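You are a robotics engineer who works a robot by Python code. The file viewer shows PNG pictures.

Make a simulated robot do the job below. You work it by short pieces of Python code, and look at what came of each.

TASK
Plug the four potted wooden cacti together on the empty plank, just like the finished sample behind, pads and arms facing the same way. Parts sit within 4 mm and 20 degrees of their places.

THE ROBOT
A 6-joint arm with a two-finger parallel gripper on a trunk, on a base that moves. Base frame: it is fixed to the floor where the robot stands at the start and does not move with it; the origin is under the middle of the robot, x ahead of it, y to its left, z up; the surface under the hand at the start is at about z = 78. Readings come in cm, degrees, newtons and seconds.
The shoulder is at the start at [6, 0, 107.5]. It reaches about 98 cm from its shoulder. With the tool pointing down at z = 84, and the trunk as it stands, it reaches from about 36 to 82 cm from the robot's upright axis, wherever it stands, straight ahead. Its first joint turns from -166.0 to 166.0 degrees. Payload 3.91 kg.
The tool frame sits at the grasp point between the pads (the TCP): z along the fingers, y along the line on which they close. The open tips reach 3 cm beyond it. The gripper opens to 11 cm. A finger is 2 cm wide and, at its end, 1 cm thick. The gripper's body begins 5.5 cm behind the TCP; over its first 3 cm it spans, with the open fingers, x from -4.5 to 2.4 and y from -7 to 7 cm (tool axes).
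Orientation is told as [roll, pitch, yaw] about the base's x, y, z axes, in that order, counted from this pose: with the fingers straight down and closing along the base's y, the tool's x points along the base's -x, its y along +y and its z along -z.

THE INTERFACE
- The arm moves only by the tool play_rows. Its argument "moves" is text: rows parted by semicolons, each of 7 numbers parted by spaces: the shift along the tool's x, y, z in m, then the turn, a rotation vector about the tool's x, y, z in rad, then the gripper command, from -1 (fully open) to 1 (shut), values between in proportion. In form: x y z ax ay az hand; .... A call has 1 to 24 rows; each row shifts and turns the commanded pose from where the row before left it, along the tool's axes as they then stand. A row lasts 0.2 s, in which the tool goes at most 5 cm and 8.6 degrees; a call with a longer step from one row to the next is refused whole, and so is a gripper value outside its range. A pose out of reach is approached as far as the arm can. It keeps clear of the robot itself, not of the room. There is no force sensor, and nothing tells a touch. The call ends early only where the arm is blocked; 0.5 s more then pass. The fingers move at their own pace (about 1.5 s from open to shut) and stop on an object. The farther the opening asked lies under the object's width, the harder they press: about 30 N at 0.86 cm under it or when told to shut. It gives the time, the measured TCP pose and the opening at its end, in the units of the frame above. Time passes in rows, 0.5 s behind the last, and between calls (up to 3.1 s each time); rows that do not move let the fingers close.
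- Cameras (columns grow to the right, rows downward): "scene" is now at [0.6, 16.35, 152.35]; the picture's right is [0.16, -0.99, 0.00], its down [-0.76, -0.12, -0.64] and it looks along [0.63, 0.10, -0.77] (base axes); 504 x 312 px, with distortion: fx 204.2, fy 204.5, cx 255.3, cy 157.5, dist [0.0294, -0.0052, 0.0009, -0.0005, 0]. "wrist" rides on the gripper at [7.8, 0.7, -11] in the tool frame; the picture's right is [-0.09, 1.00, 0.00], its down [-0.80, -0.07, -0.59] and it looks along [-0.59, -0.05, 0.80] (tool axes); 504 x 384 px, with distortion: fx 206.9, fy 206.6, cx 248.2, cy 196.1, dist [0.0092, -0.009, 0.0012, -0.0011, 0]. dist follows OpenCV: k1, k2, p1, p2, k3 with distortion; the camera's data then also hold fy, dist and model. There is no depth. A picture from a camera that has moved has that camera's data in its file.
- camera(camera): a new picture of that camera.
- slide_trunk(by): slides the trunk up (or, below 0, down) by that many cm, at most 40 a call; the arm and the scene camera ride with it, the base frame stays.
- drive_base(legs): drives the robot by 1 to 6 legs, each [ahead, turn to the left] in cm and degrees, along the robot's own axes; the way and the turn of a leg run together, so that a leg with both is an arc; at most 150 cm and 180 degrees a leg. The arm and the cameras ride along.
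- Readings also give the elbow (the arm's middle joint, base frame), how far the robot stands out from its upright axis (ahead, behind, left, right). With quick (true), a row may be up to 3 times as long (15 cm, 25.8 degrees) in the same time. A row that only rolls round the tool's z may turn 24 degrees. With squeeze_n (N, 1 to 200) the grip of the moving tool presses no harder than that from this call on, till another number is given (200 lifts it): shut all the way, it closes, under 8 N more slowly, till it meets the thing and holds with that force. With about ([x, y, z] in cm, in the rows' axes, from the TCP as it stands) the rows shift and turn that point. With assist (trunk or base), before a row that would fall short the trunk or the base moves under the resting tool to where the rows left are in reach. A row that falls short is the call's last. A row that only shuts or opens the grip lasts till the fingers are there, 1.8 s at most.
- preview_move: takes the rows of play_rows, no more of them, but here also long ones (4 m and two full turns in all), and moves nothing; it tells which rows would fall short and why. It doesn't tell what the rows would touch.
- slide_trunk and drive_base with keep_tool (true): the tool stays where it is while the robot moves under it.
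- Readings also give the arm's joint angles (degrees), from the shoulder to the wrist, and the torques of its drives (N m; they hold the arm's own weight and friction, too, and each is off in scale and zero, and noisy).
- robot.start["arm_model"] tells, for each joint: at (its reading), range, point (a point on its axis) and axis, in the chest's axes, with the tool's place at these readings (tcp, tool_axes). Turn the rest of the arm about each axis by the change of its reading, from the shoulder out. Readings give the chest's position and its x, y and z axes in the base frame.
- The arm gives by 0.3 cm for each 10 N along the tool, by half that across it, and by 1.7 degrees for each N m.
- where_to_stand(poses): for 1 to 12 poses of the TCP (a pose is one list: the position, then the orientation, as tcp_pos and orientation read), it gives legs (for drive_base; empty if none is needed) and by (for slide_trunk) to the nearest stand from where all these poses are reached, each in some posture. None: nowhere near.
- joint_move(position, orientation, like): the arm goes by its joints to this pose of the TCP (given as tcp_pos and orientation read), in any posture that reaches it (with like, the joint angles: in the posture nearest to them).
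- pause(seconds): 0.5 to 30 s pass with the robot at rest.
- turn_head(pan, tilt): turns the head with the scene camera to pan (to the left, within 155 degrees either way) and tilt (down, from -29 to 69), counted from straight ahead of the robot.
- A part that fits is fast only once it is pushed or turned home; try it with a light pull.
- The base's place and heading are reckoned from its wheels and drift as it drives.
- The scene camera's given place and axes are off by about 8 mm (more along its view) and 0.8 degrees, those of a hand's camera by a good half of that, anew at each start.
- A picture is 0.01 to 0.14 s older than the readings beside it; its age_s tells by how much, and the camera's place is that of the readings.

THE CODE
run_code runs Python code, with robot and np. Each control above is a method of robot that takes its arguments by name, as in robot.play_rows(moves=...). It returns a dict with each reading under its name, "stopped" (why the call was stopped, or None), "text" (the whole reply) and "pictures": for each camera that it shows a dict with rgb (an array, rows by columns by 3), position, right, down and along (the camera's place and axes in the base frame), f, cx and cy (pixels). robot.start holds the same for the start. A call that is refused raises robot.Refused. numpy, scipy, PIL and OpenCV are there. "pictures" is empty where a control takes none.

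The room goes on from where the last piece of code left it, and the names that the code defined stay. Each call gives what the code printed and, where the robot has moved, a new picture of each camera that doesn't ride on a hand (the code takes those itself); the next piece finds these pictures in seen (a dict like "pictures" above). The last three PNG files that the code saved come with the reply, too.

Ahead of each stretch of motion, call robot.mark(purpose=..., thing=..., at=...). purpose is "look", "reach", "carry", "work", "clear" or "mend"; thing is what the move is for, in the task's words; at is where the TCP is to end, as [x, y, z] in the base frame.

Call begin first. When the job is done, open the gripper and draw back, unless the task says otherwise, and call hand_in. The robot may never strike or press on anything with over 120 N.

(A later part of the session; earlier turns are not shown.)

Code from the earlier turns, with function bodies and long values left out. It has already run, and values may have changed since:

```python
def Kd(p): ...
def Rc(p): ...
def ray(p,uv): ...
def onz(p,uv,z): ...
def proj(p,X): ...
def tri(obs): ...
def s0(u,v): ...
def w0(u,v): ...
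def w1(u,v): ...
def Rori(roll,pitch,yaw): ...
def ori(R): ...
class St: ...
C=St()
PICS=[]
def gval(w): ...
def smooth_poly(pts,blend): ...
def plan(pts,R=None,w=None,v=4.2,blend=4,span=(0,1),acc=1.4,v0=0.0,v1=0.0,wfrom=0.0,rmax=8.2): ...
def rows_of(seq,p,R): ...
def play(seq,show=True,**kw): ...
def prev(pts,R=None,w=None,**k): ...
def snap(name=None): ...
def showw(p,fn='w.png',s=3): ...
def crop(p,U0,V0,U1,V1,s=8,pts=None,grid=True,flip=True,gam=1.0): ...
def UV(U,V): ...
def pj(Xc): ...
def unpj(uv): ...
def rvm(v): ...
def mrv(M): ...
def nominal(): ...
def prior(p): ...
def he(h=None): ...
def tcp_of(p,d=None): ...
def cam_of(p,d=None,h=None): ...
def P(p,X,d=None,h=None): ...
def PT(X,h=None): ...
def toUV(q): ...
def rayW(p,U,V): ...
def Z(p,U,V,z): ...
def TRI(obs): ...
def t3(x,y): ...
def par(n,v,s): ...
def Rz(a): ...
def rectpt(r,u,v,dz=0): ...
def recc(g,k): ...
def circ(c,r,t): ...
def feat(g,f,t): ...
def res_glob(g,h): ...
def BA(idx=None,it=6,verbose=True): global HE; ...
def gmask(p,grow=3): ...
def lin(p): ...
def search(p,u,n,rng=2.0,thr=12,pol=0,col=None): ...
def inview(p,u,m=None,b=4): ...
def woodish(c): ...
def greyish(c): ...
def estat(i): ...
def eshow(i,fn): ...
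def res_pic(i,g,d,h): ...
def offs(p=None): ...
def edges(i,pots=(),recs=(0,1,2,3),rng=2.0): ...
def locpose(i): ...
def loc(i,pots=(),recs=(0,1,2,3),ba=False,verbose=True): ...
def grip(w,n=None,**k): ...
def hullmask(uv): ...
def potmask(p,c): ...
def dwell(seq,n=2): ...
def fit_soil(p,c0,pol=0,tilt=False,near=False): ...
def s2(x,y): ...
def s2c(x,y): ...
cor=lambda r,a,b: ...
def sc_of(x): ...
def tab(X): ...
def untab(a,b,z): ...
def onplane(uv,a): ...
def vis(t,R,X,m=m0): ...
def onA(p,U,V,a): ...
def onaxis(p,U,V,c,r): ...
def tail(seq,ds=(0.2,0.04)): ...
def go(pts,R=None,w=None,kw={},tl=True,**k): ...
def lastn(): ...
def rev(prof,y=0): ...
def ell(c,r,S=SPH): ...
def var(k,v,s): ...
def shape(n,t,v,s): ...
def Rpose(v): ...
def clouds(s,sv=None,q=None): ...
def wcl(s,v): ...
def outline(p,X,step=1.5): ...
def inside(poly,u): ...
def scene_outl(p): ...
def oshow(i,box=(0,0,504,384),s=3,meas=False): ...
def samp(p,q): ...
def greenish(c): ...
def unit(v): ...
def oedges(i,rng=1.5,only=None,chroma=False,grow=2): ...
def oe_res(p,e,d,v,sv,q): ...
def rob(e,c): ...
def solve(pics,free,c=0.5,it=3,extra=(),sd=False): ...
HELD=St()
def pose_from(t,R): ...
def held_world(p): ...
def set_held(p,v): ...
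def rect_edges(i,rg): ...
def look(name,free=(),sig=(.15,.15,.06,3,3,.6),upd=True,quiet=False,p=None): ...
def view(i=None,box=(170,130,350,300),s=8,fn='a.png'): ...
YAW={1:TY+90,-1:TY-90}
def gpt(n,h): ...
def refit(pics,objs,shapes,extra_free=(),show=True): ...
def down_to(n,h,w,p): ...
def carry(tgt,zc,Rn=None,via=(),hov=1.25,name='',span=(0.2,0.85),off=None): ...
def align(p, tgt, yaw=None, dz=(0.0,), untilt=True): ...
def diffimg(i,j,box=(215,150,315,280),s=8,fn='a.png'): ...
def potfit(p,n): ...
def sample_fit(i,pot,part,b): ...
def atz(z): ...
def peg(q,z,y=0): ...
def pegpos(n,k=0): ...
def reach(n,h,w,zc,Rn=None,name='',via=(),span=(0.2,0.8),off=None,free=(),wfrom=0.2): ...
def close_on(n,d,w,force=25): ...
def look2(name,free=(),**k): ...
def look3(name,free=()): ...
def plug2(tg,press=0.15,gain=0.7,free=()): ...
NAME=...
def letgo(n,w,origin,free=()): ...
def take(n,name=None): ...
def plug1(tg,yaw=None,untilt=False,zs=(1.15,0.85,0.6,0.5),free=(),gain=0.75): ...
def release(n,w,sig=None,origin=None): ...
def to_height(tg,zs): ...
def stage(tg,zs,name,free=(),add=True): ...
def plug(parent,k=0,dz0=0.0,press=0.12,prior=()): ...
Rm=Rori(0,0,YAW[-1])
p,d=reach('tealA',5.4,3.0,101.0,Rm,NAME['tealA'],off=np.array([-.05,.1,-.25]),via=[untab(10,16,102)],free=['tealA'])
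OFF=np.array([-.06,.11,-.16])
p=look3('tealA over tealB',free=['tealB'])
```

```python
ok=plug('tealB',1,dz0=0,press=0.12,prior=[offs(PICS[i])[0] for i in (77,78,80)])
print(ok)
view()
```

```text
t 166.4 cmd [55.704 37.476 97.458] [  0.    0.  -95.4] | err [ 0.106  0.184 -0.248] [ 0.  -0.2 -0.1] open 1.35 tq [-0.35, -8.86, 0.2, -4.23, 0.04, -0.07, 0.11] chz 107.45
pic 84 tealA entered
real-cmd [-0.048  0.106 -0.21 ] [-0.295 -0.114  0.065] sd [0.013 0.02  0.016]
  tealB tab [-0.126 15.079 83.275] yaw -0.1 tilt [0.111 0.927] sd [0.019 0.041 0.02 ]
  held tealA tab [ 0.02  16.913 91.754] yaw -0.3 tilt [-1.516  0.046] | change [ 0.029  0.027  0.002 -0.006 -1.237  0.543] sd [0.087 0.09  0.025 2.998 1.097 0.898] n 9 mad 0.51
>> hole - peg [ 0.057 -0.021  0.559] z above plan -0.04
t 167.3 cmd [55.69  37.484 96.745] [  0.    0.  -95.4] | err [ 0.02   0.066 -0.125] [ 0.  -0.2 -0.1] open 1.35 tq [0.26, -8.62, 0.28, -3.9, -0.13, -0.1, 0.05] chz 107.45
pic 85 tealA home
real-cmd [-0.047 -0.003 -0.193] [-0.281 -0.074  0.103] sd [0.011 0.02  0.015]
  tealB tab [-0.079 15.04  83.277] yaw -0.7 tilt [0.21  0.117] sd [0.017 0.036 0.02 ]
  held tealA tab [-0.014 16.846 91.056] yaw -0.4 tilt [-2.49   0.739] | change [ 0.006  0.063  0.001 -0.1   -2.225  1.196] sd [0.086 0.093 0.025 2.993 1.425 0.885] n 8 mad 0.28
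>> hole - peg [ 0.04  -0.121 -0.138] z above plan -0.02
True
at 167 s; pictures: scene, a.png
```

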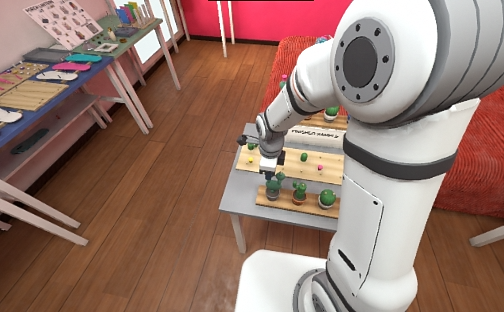

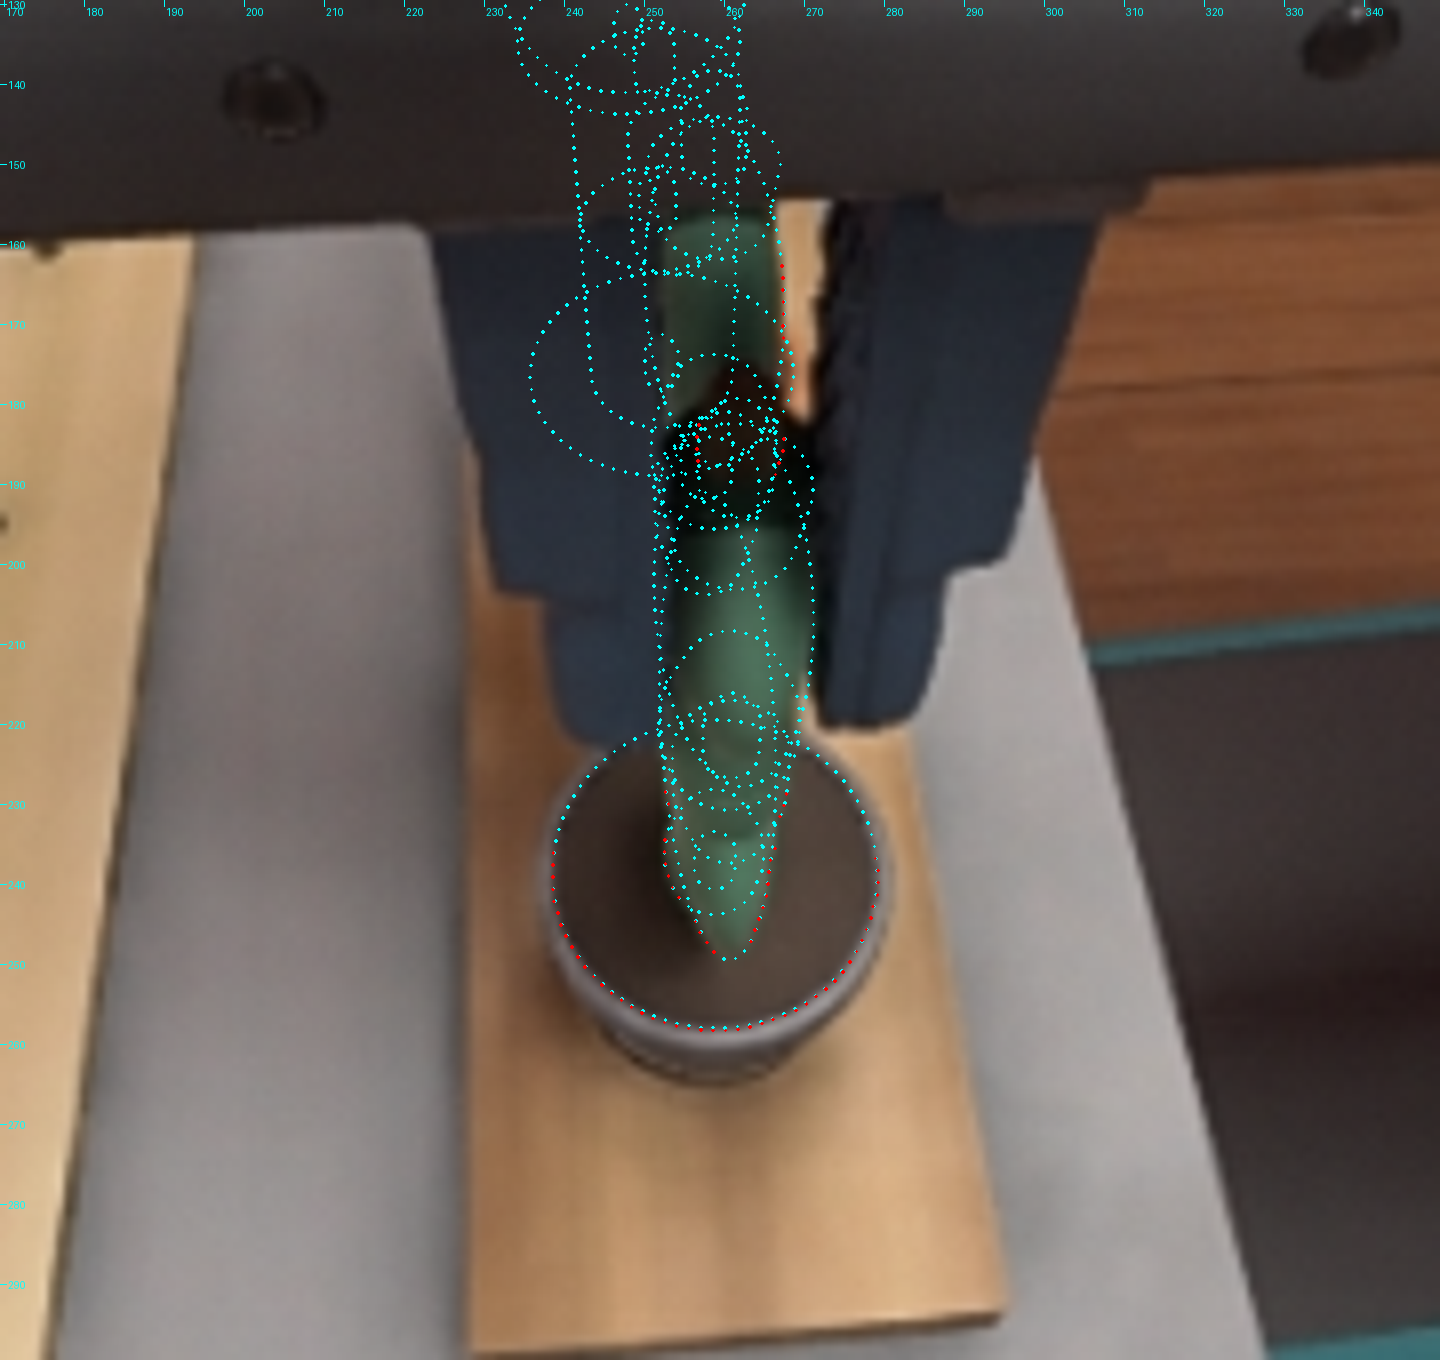

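```python
p=letgo('tealA',3.0,pegpos('tealB',1)-[0,0,.05],['tealB'])
view(fn='b.png')
p,d=reach('yelA',3.5,3.7,101.0,Rm,NAME['yelA'],off=np.array([-.05,.1,-.16]),via=[untab(8,22,102)],free=['yelA'])
view()
```

```text
t 168.1 cmd [55.69  37.484 96.745] [  0.    0.  -95.4] | err [ 0.02   0.066 -0.145] [ 0.  -0.2 -0.1] open 3.06 tq [-0.38, -8.56, 0.46, -4.01, -0.01, 0.09, 0.06] chz 107.45
pic 86 tealA released
real-cmd [-0.011 -0.013 -0.208] [-0.284  0.003  0.123] sd [0.01  0.019 0.014]
  tealA tab [-0.039 16.921 91.147] yaw -2.0 tilt [-0.661  0.772] sd [0.029 0.054 0.037]
  tealB tab [-0.077 15.045 83.277] yaw -1.6 tilt [-0.352 -0.259] sd [0.017 0.036 0.02 ]
t 171.4 cmd [72.46  45.896 82.338] [  0.    0.  -95.4] | err [-0.07   0.264 -0.108] [ 0.  -0.2 -0.1] open 3.76 tq [0.42, -16.37, 0.53, -4.19, -0.07, -0.03, 0.02] chz 107.45
pic 87 at yelA
real-cmd [-0.155  0.239 -0.118] [-0.263 -0.083  0.117] sd [0.006 0.009 0.007]
  yelA tab [15.869 27.056 78.681] yaw 0.0 tilt [0. 0.] sd [0.011 0.016 0.019]
to go [ 0.104 -0.092 -0.039]
at 171 s; pictures: scene, b.png, a.png
```

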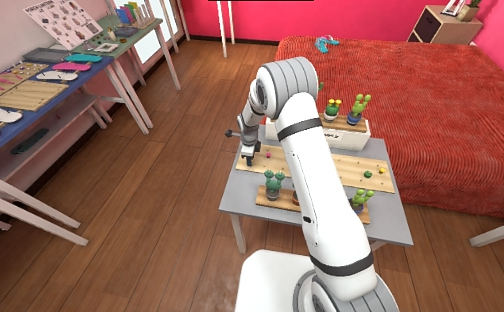

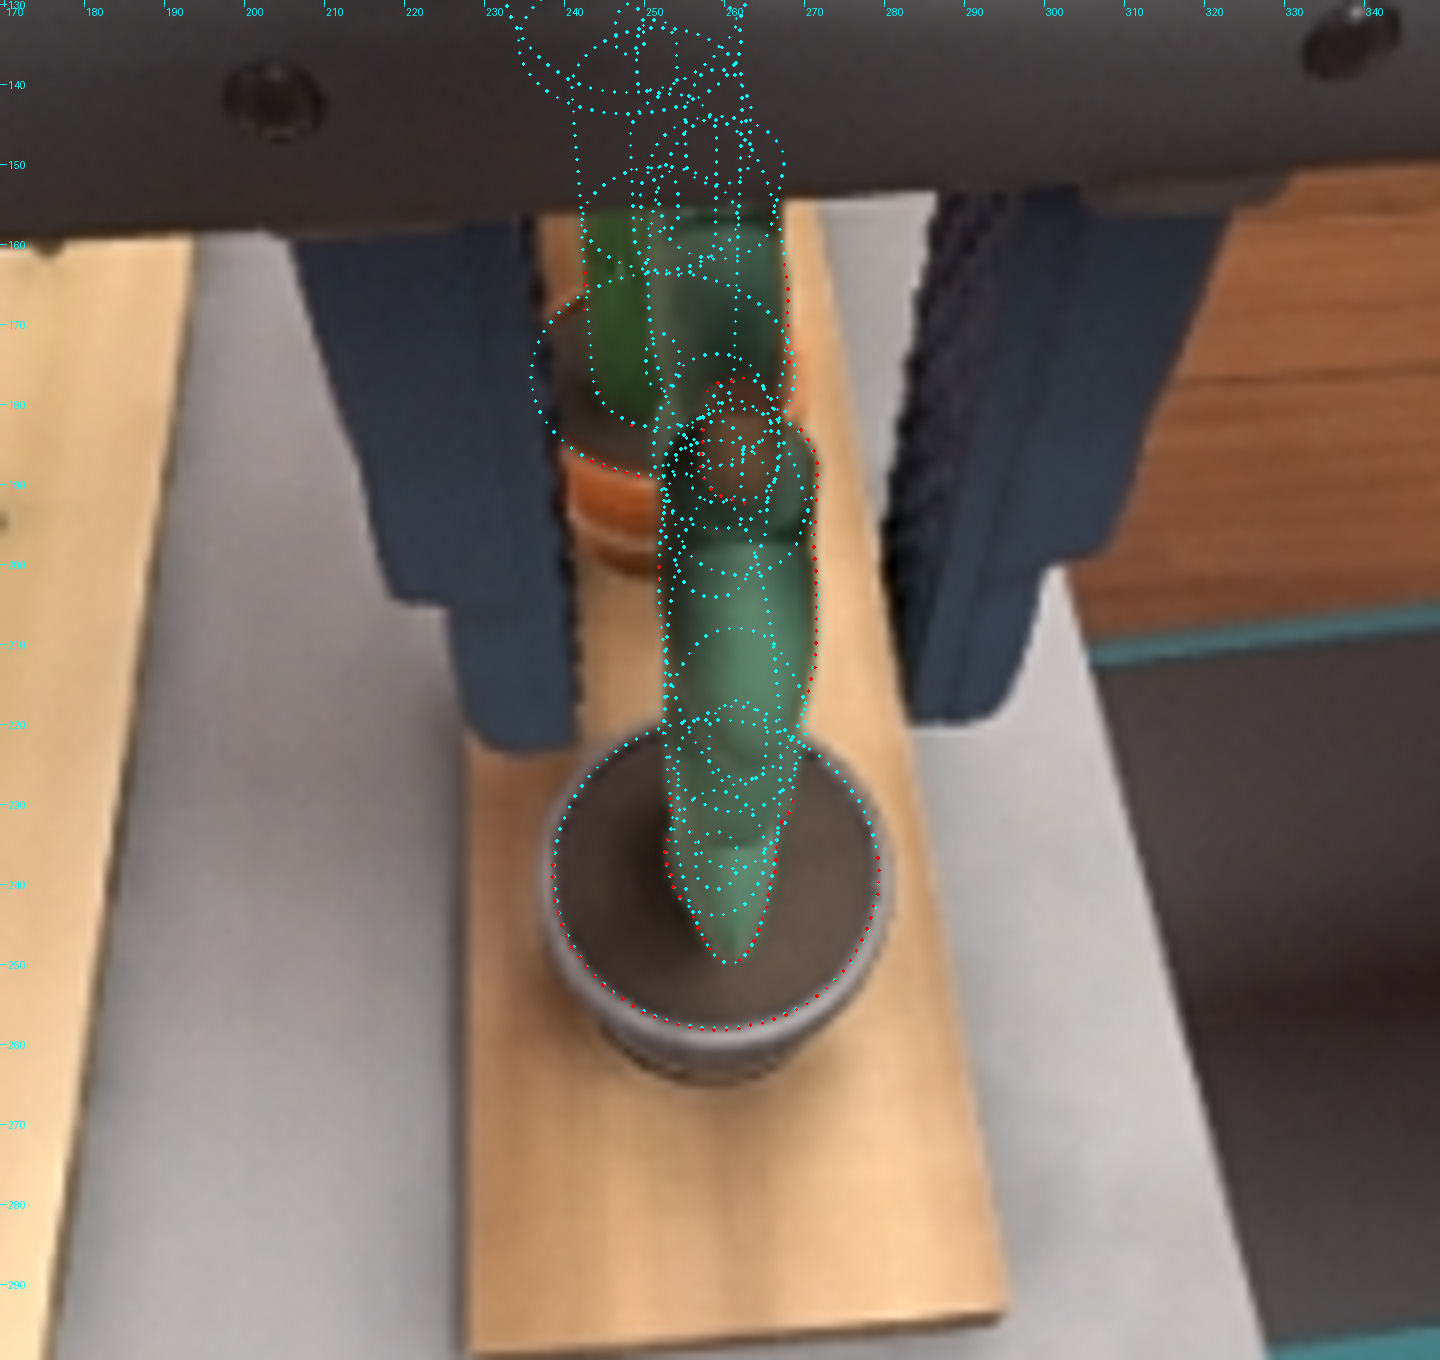

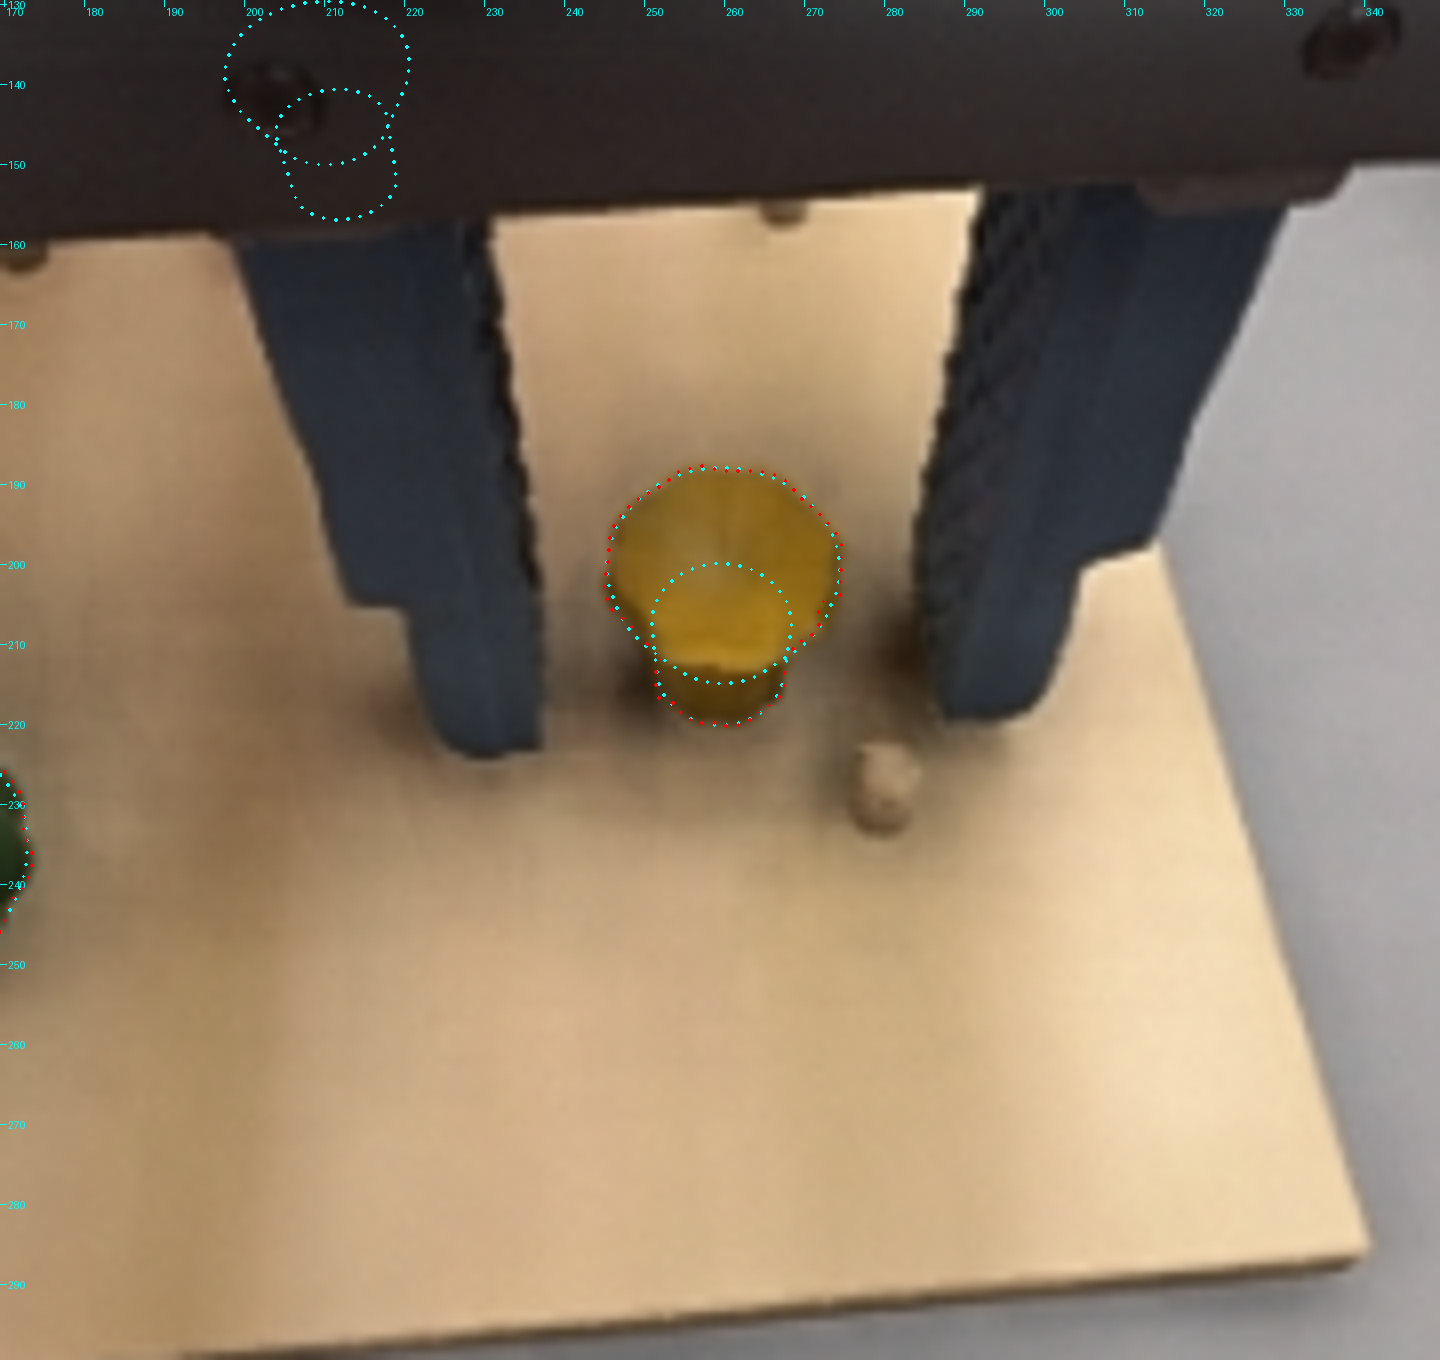

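```python
p=close_on('yelA',d*[.7,.7,0],3.0,force=15)
print(HELD.t, HELD.R)
view()
```

```text
t 173.0 cmd [72.533 45.832 82.338] [  0.    0.  -95.4] | err [ 0.057  0.218 -0.298] [ 0.  -0.2 -0.1] open 2.11 tq [0.46, -15.77, 0.47, -4.52, 0.01, 0.12, 0.04] chz 107.45
pic 88 yelA gripped
in hand before [-0.039  0.03   3.454]
real-cmd [-0.088  0.263 -0.203] [-0.264 -0.026  0.109] sd [0.006 0.008 0.007]
  held yelA tab [15.907 27.038 78.683] yaw -0.0 tilt [ 0.571 -0.049] | change [ 0.037 -0.022  0.002  0.     0.57  -0.049] sd [0.013 0.013 0.014 0.01  0.498 0.542] n 36 mad 0.22
in hand [-0.058  0.069  3.452]
[-0.058  0.069  3.452] [[-0.002  1.    -0.015]
 [ 1.     0.002  0.001]
 [ 0.001 -0.015 -1.   ]]
at 173 s; pictures: scene, a.png
```

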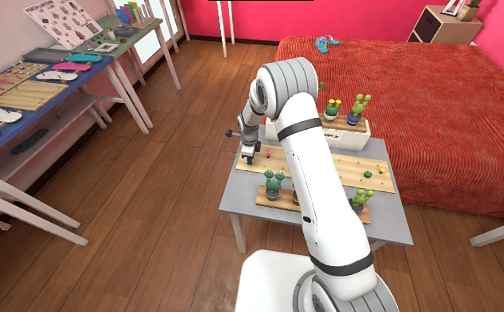

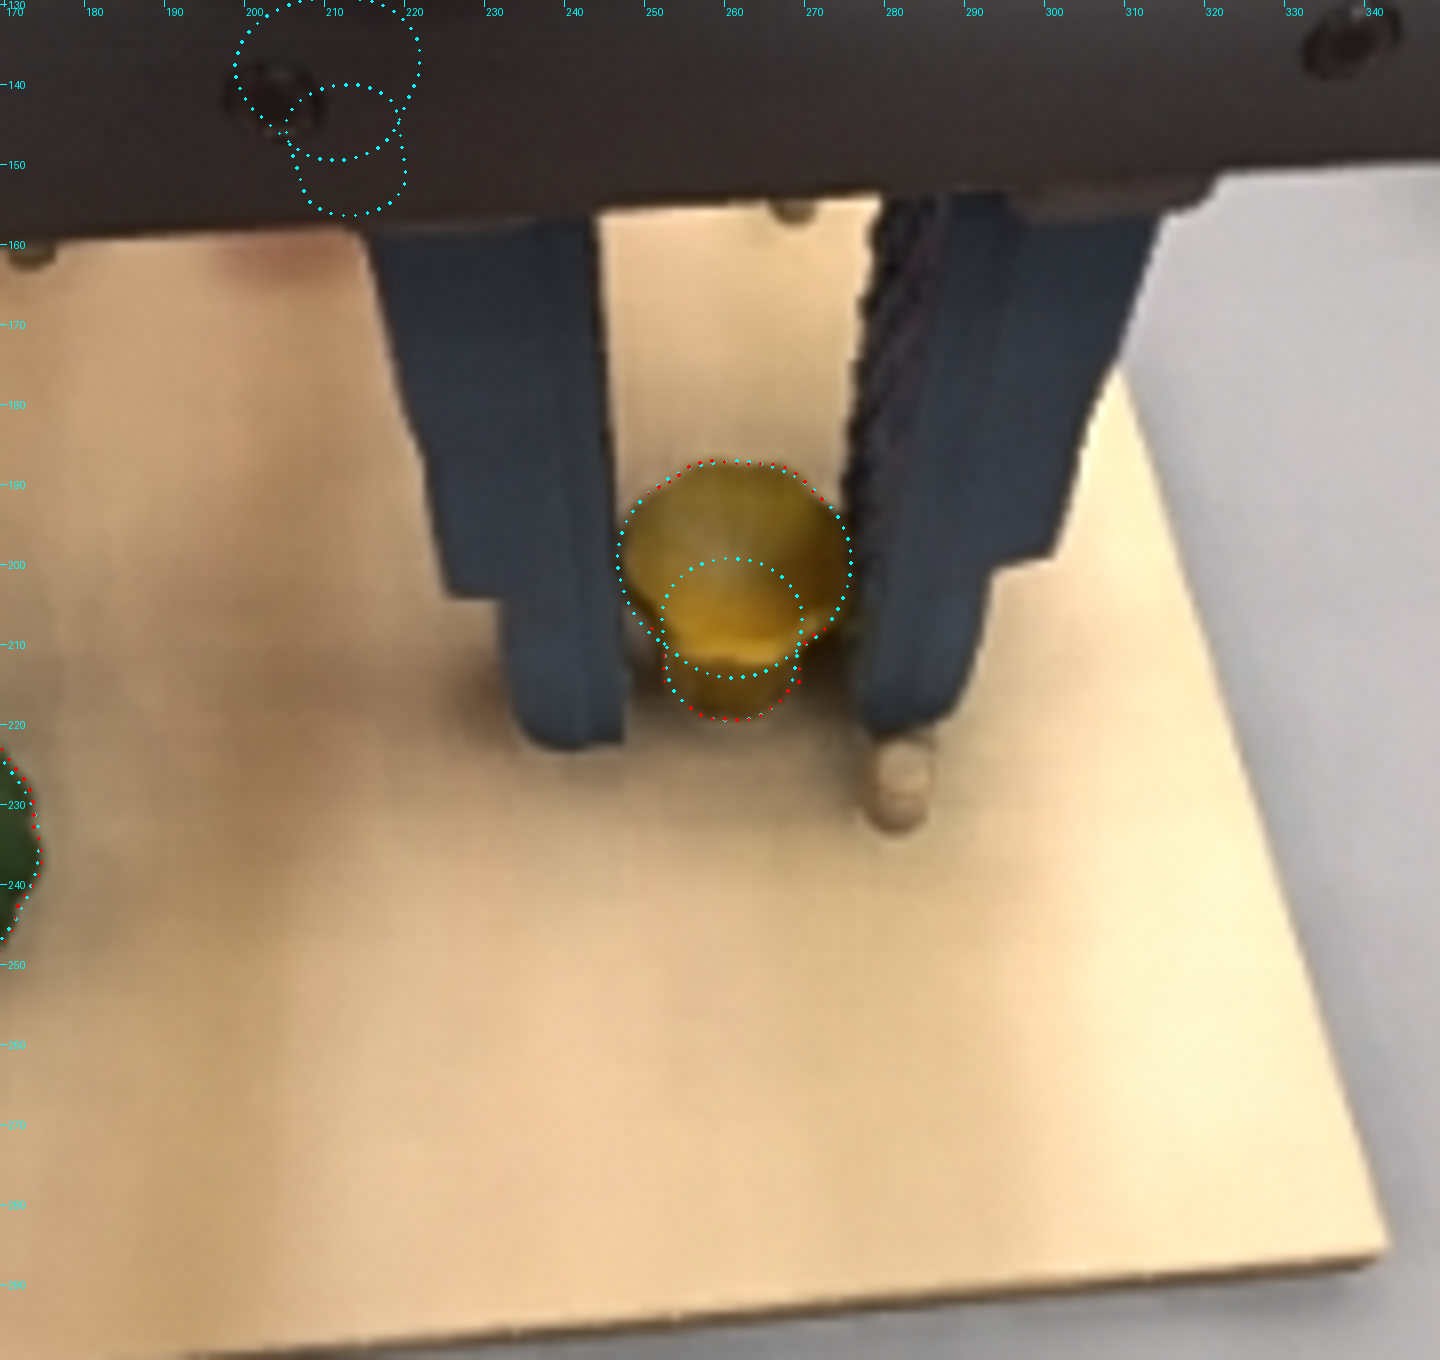

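```python
OFF=np.array([0.0,.1,-.12])
print(tab(pegpos('barrel',-1)),tab(pegpos('barrel',1)))
carry(pegpos('barrel',-1),92.0,name=NAME['yelA'],hov=3.6,via=[untab(10,-3,0)],off=OFF)
p=look3('yelA over barrel',free=['barrel']); print(held_world(p)[:3]-pegpos('barrel',-1))
view()
```

```text
[ 0.165 -6.306 87.53 ] [ 0.177 -3.528 87.524]
t 177.1 cmd [53.617 14.277 94.701] [  0.    0.  -95.4] | err [ 0.023  0.063 -0.231] [ 0.  -0.2 -0.1] open 2.11 tq [0.06, -7.17, 0.74, -3.83, -0.13, -0.02, 0.06] chz 107.45
pic 89 yelA over barrel
real-cmd [-0.012  0.131 -0.149] [-0.368 -0.028  0.026] sd [0.012 0.014 0.015]
  barrel tab [ 0.133 -4.872 83.378] yaw 0.2 tilt [0.13  0.167] sd [0.026 0.029 0.019]
  held yelA tab [ 0.141 -6.307 91.107] yaw -0.1 tilt [0.049 0.382] | change [-0.014 -0.008  0.006  0.    -0.417  0.434] sd [0.013 0.019 0.024 0.01  0.678 0.688] n 40 mad 0.20
[ 0.001 -0.029  3.582]
at 177 s; pictures: scene, a.png
```

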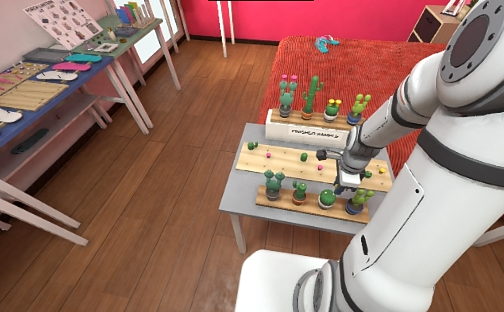

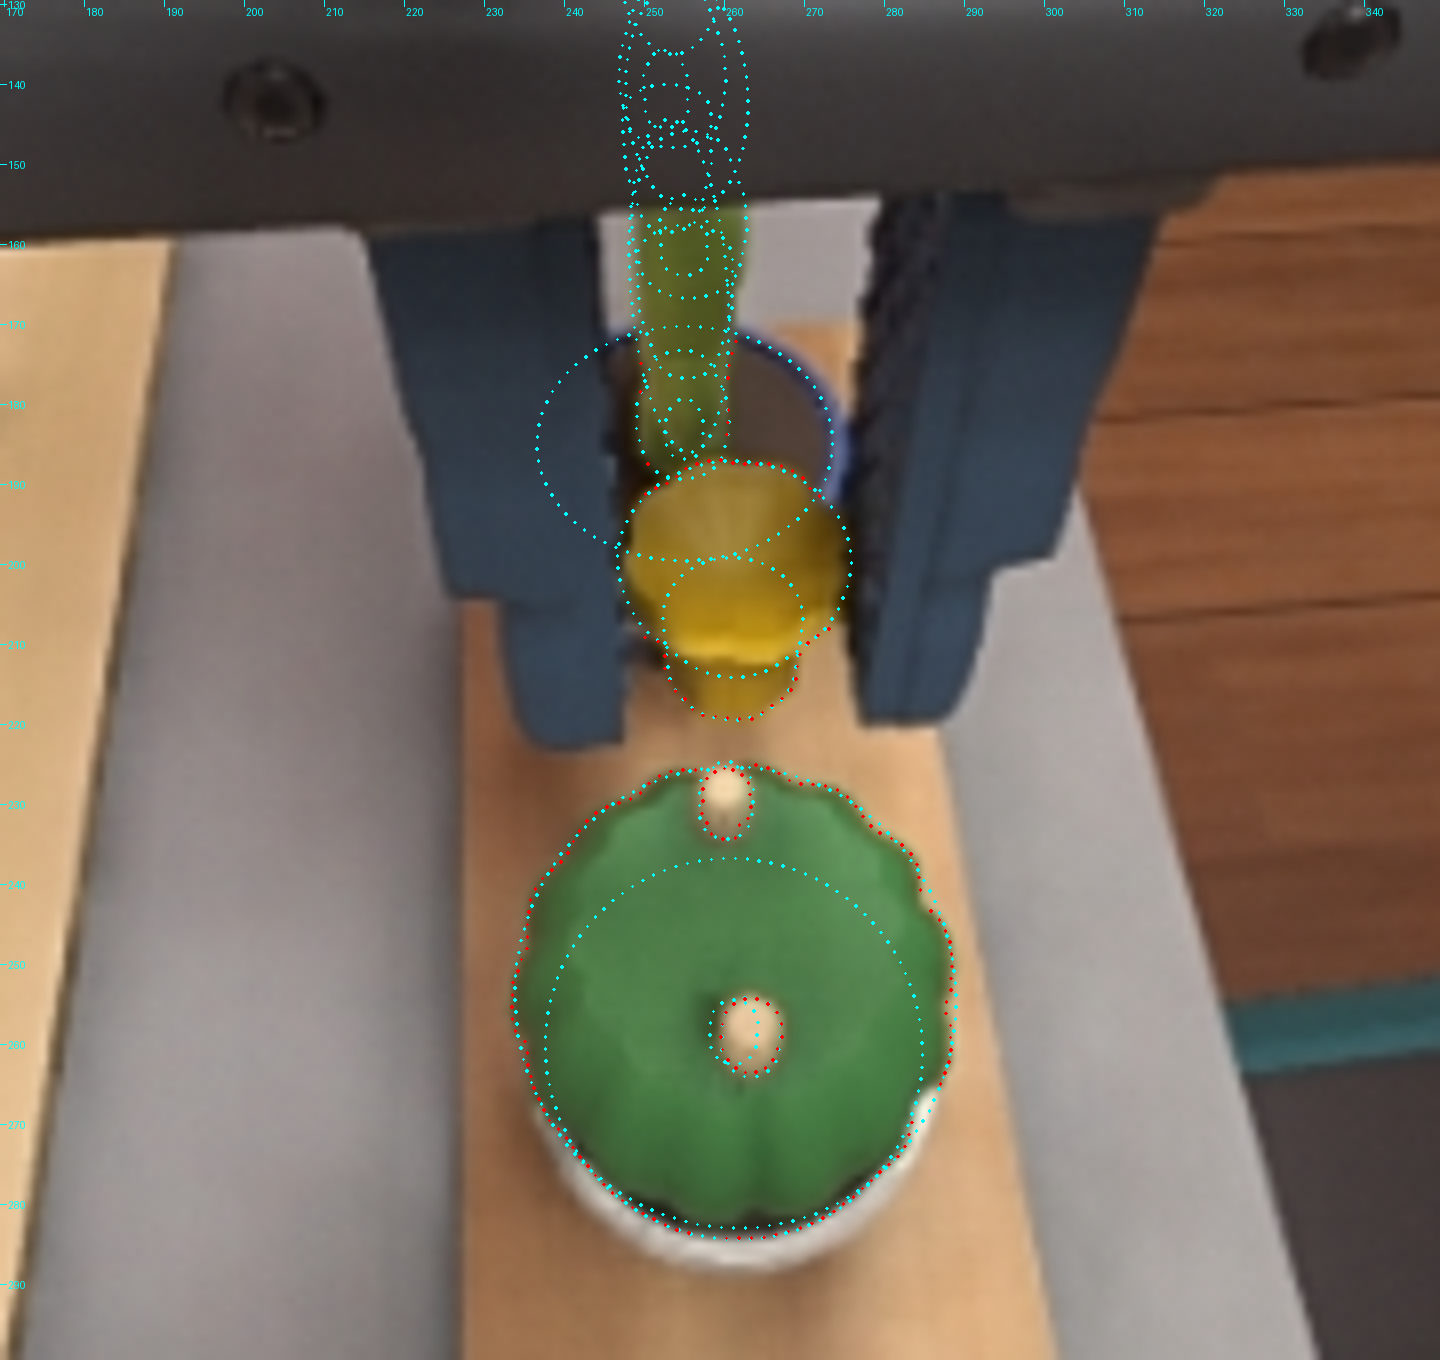

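```python
ok=plug('barrel',-1,dz0=0,press=0.10,prior=[np.array([0.0,.1,-.13])])
print(ok)
view()
```

```text
t 178.6 cmd [53.608 14.325 91.705] [  0.    0.  -95.4] | err [0.022 0.035 0.145] [ 0.1 -0.2 -0.1] open 2.11 tq [-0.57, -6.26, -0.14, -2.18, 0.15, 0.29, 0.02] chz 107.47
pic 90 yelA entered
real-cmd [-0.02  -0.01   0.109] [-0.317 -0.132  0.033] sd [0.011 0.012 0.013]
  barrel tab [ 0.159 -4.838 83.377] yaw -0.2 tilt [ 0.417 -0.348] sd [0.025 0.028 0.019]
  held yelA tab [ 0.135 -6.374 88.369] yaw -0.1 tilt [ 1.728 -0.744] | change [-0.015  0.016  0.006  0.     1.211 -0.589] sd [0.016 0.02  0.024 0.01  0.825 0.927] n 33 mad 0.19
>> hole - peg [-0.009 -0.119  0.844] z above plan 0.24
NOT ENTERED?
False
at 179 s; pictures: scene, a.png
```

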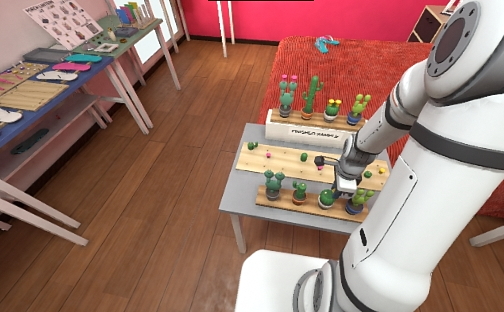

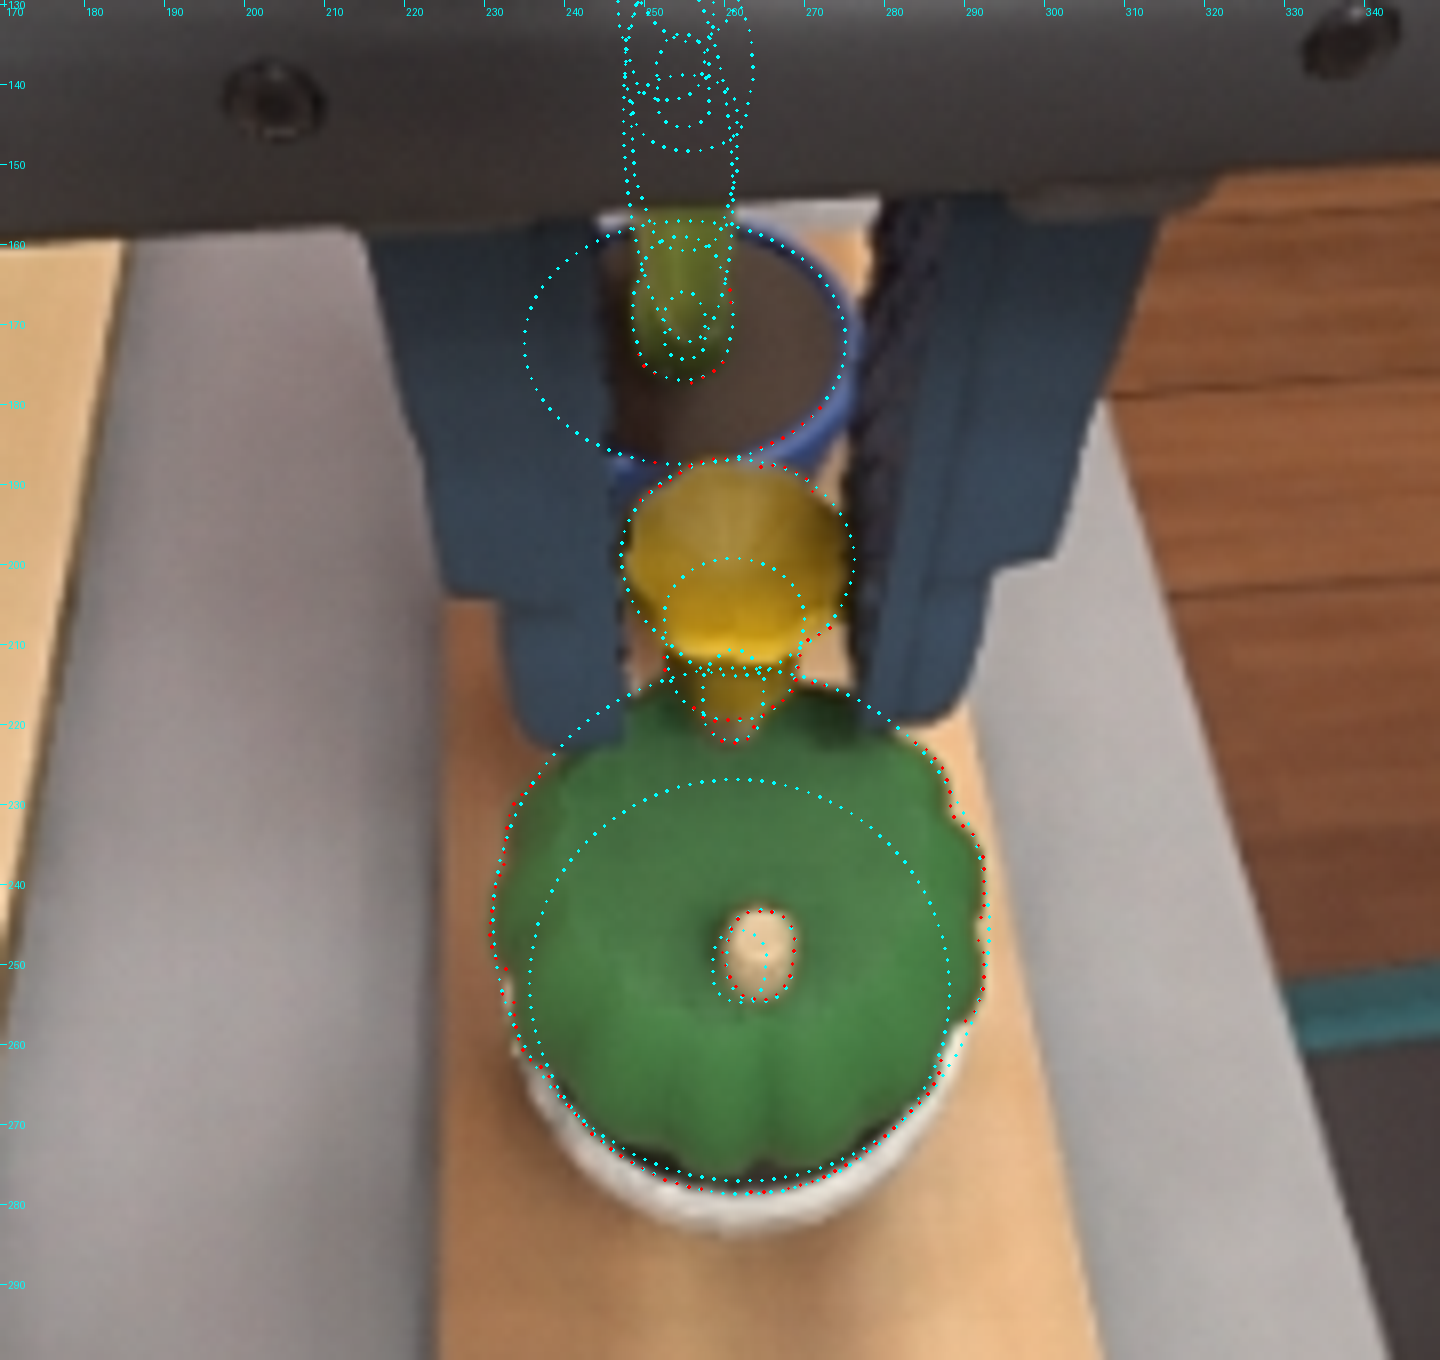

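```python
robot.mark(purpose='mend',thing=NAME['yelA'],at=list(C.p+[0,0.11,0]))
p0=C.p.copy()
play([(p0+[0,0.03,0.3],C.R,C.g),(p0+[0,0.11,0.35],C.R,C.g),(p0+[0,0.11,0.15],C.R,C.g),(p0+[0,0.11,-0.02],C.R,C.g)])
p=look3('yelA entered 2',free=['barrel']); print(held_world(p)[:3]-pegpos('barrel',-1))
view()
```

```text
t 179.6 cmd [53.608 14.435 91.685] [  0.    0.  -95.4] | err [-0.068 -0.025 -0.045] [ 0.  -0.2 -0.1] open 2.11 tq [0.13, -7.73, 0.29, -2.12, 0.0, 0.08, 0.15] chz 107.46
pic 91 yelA entered 2
real-cmd [-0.09   0.012 -0.007] [-0.328  0.014  0.034] sd [0.01  0.009 0.012]
  barrel tab [ 0.122 -4.847 83.383] yaw 2.1 tilt [ 1.037 -0.254] sd [0.034 0.029 0.019]
  held yelA tab [ 0.042 -6.258 88.221] yaw -0.1 tilt [0.706 0.117] | change [-0.018  0.009 -0.006  0.     0.2    0.126] sd [0.013 0.017 0.024 0.01  0.663 0.695] n 34 mad 0.18
[-0.095  0.055  0.726]
at 180 s; pictures: scene, a.png
```

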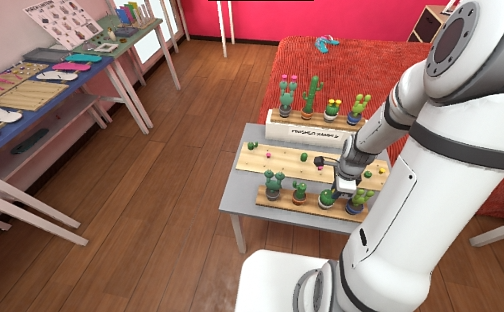

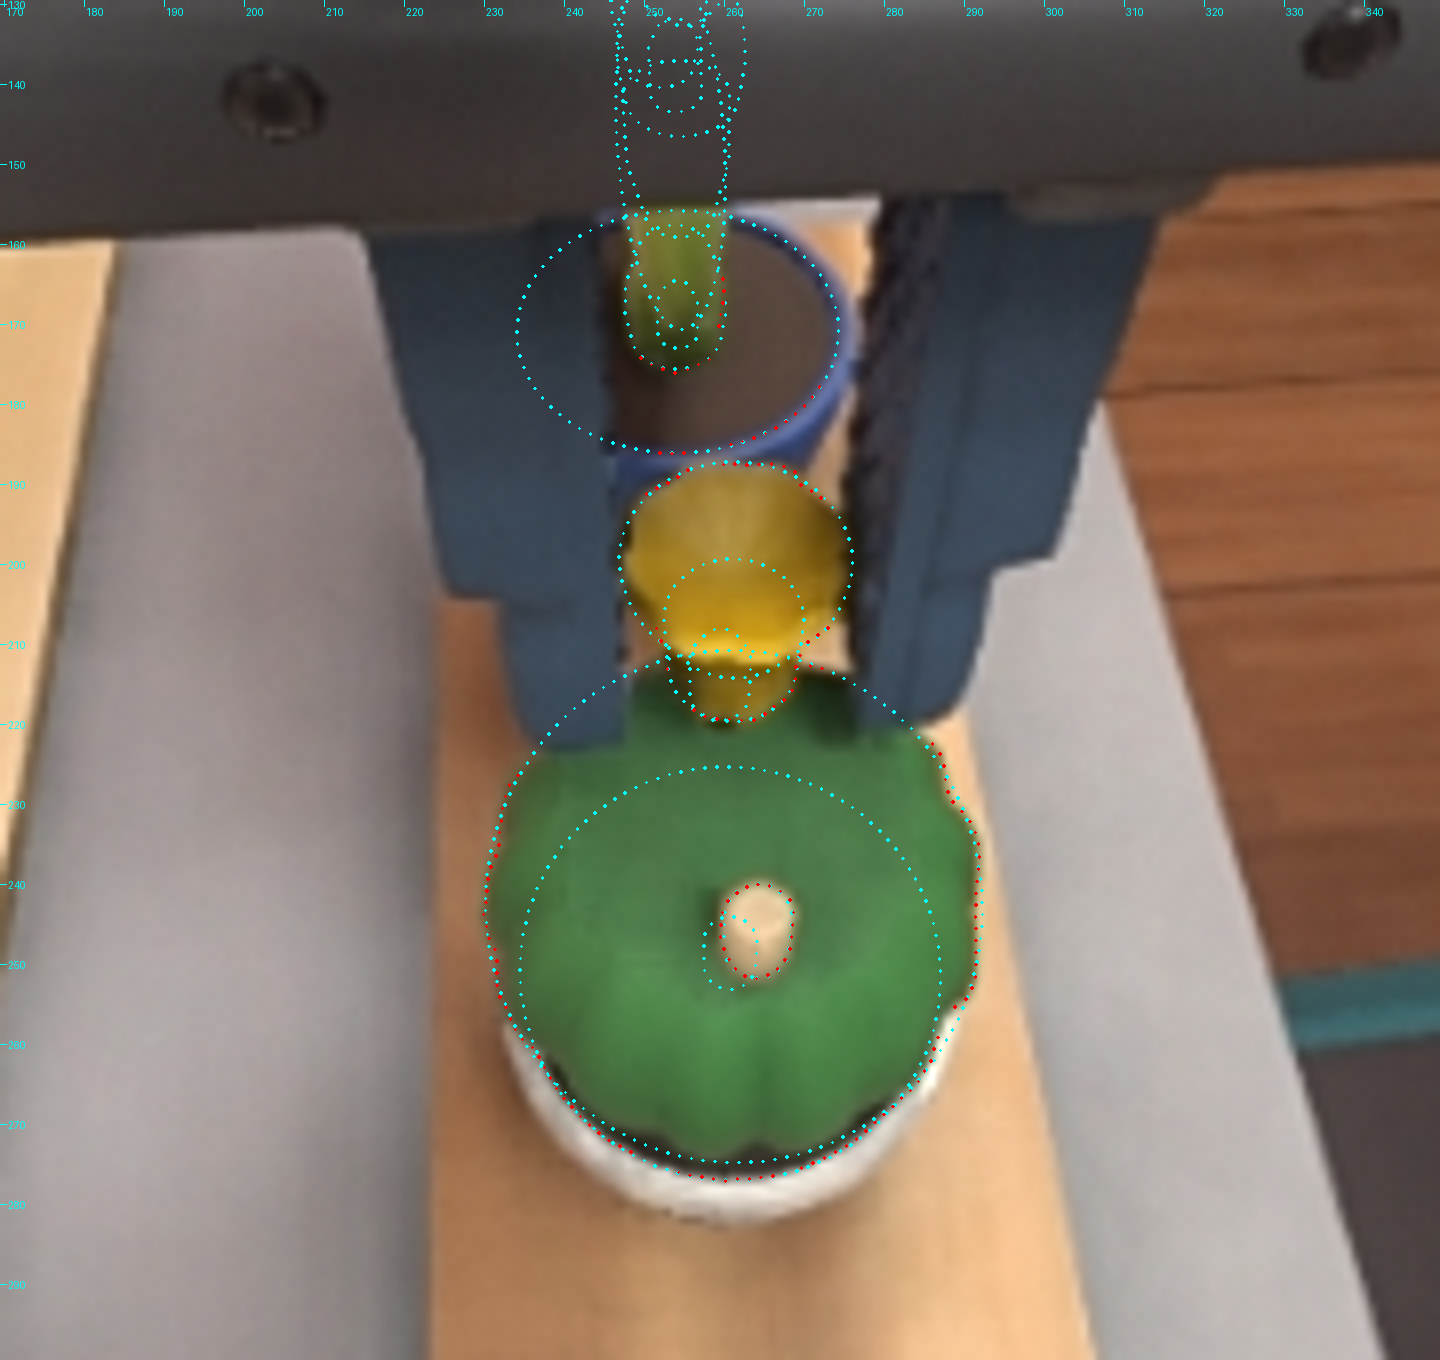

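```python
robot.mark(purpose='work',thing=NAME['yelA'],at=list(C.p-[0,0,0.65]))
p0=C.p.copy()
play([(p0+[0.03,-0.03,-0.1],C.R,C.g),(p0+[0.03,-0.04,-0.3],C.R,C.g)])
p=look3('yelA deeper',free=['barrel']); print(held_world(p)[:3]-pegpos('barrel',-1))
view()
```

```text
t 180.3 cmd [53.638 14.395 91.385] [  0.    0.  -95.4] | err [-0.018  0.165 -0.205] [-0.1 -0.3 -0.1] open 2.11 tq [0.32, -8.83, 0.14, -2.66, -0.06, 0.0, 0.02] chz 107.45
pic 92 yelA deeper
real-cmd [-0.038  0.144 -0.11 ] [-0.401  0.153  0.009] sd [0.01  0.009 0.011]
  barrel tab [ 0.095 -4.848 83.382] yaw -0.3 tilt [0.34  0.295] sd [0.034 0.029 0.019]
  held yelA tab [ 0.104 -6.159 87.828] yaw -0.1 tilt [1.027 0.134] | change [-0.02   0.013  0.004  0.     0.593  0.005] sd [0.015 0.018 0.024 0.01  0.7   0.728] n 35 mad 0.22
[0.022 0.088 0.305]
at 180 s; pictures: scene, a.png
```

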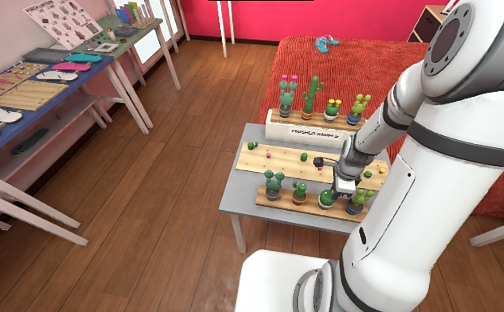

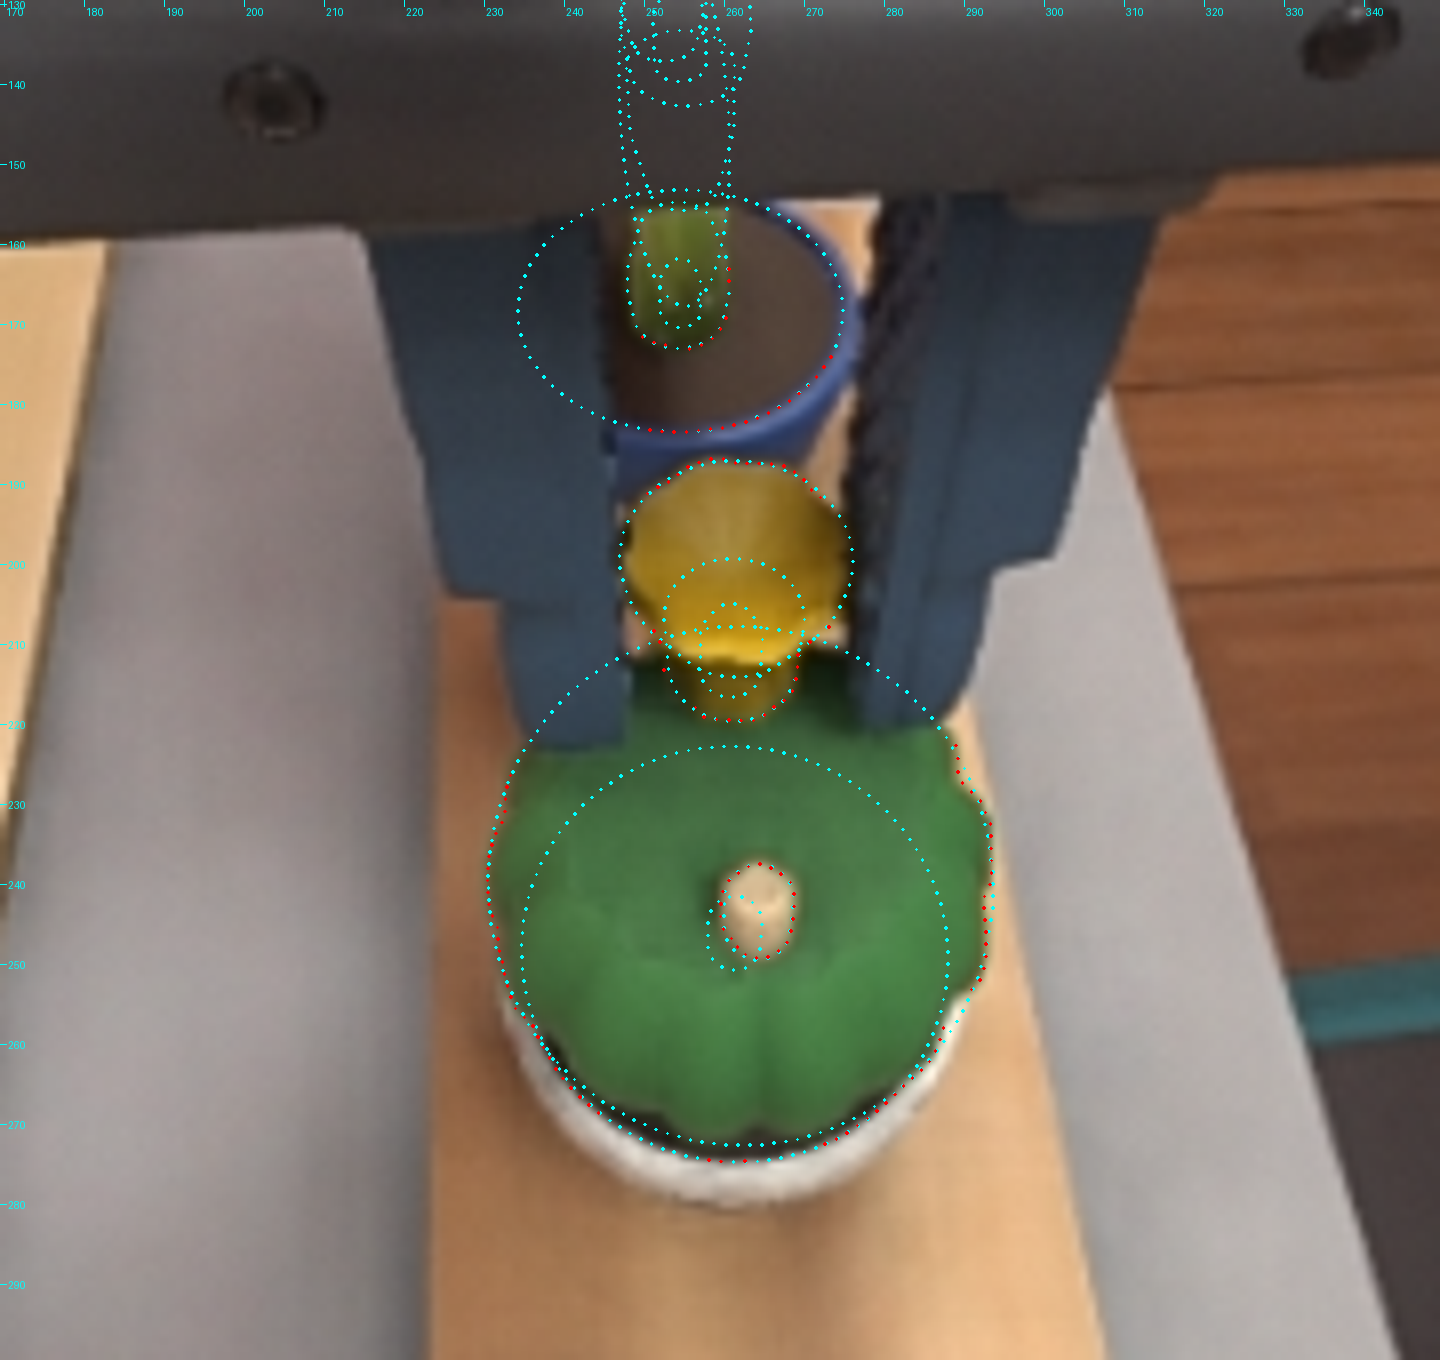

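```python
p0=C.p.copy()
play([(p0+[0.0,-0.02,-0.25],C.R,C.g),(p0+[0.0,-0.03,-0.42],C.R,C.g)])
p=look3('yelA home',free=['barrel']); print(held_world(p)[:3]-pegpos('barrel',-1))
view()
```

```text
t 181.2 cmd [53.638 14.365 90.965] [  0.    0.  -95.4] | err [ 0.102  0.245 -0.045] [ 0.  -0.3 -0.1] open 2.11 tq [-0.2, -7.63, 0.09, -3.8, 0.06, 0.15, 0.03] chz 107.46
pic 93 yelA home
real-cmd [-0.006  0.238 -0.106] [-0.379  0.051  0.019] sd [0.01  0.011 0.012]
  barrel tab [ 0.114 -4.825 83.382] yaw 1.4 tilt [0.11  0.166] sd [0.034 0.03  0.02 ]
  held yelA tab [ 0.131 -6.106 87.407] yaw -0.1 tilt [0.81  0.346] | change [-0.027 -0.002 -0.001  0.     0.354  0.319] sd [0.013 0.017 0.024 0.01  0.677 0.705] n 37 mad 0.20
[ 0.009  0.119 -0.116]
at 181 s; pictures: scene, a.png
```

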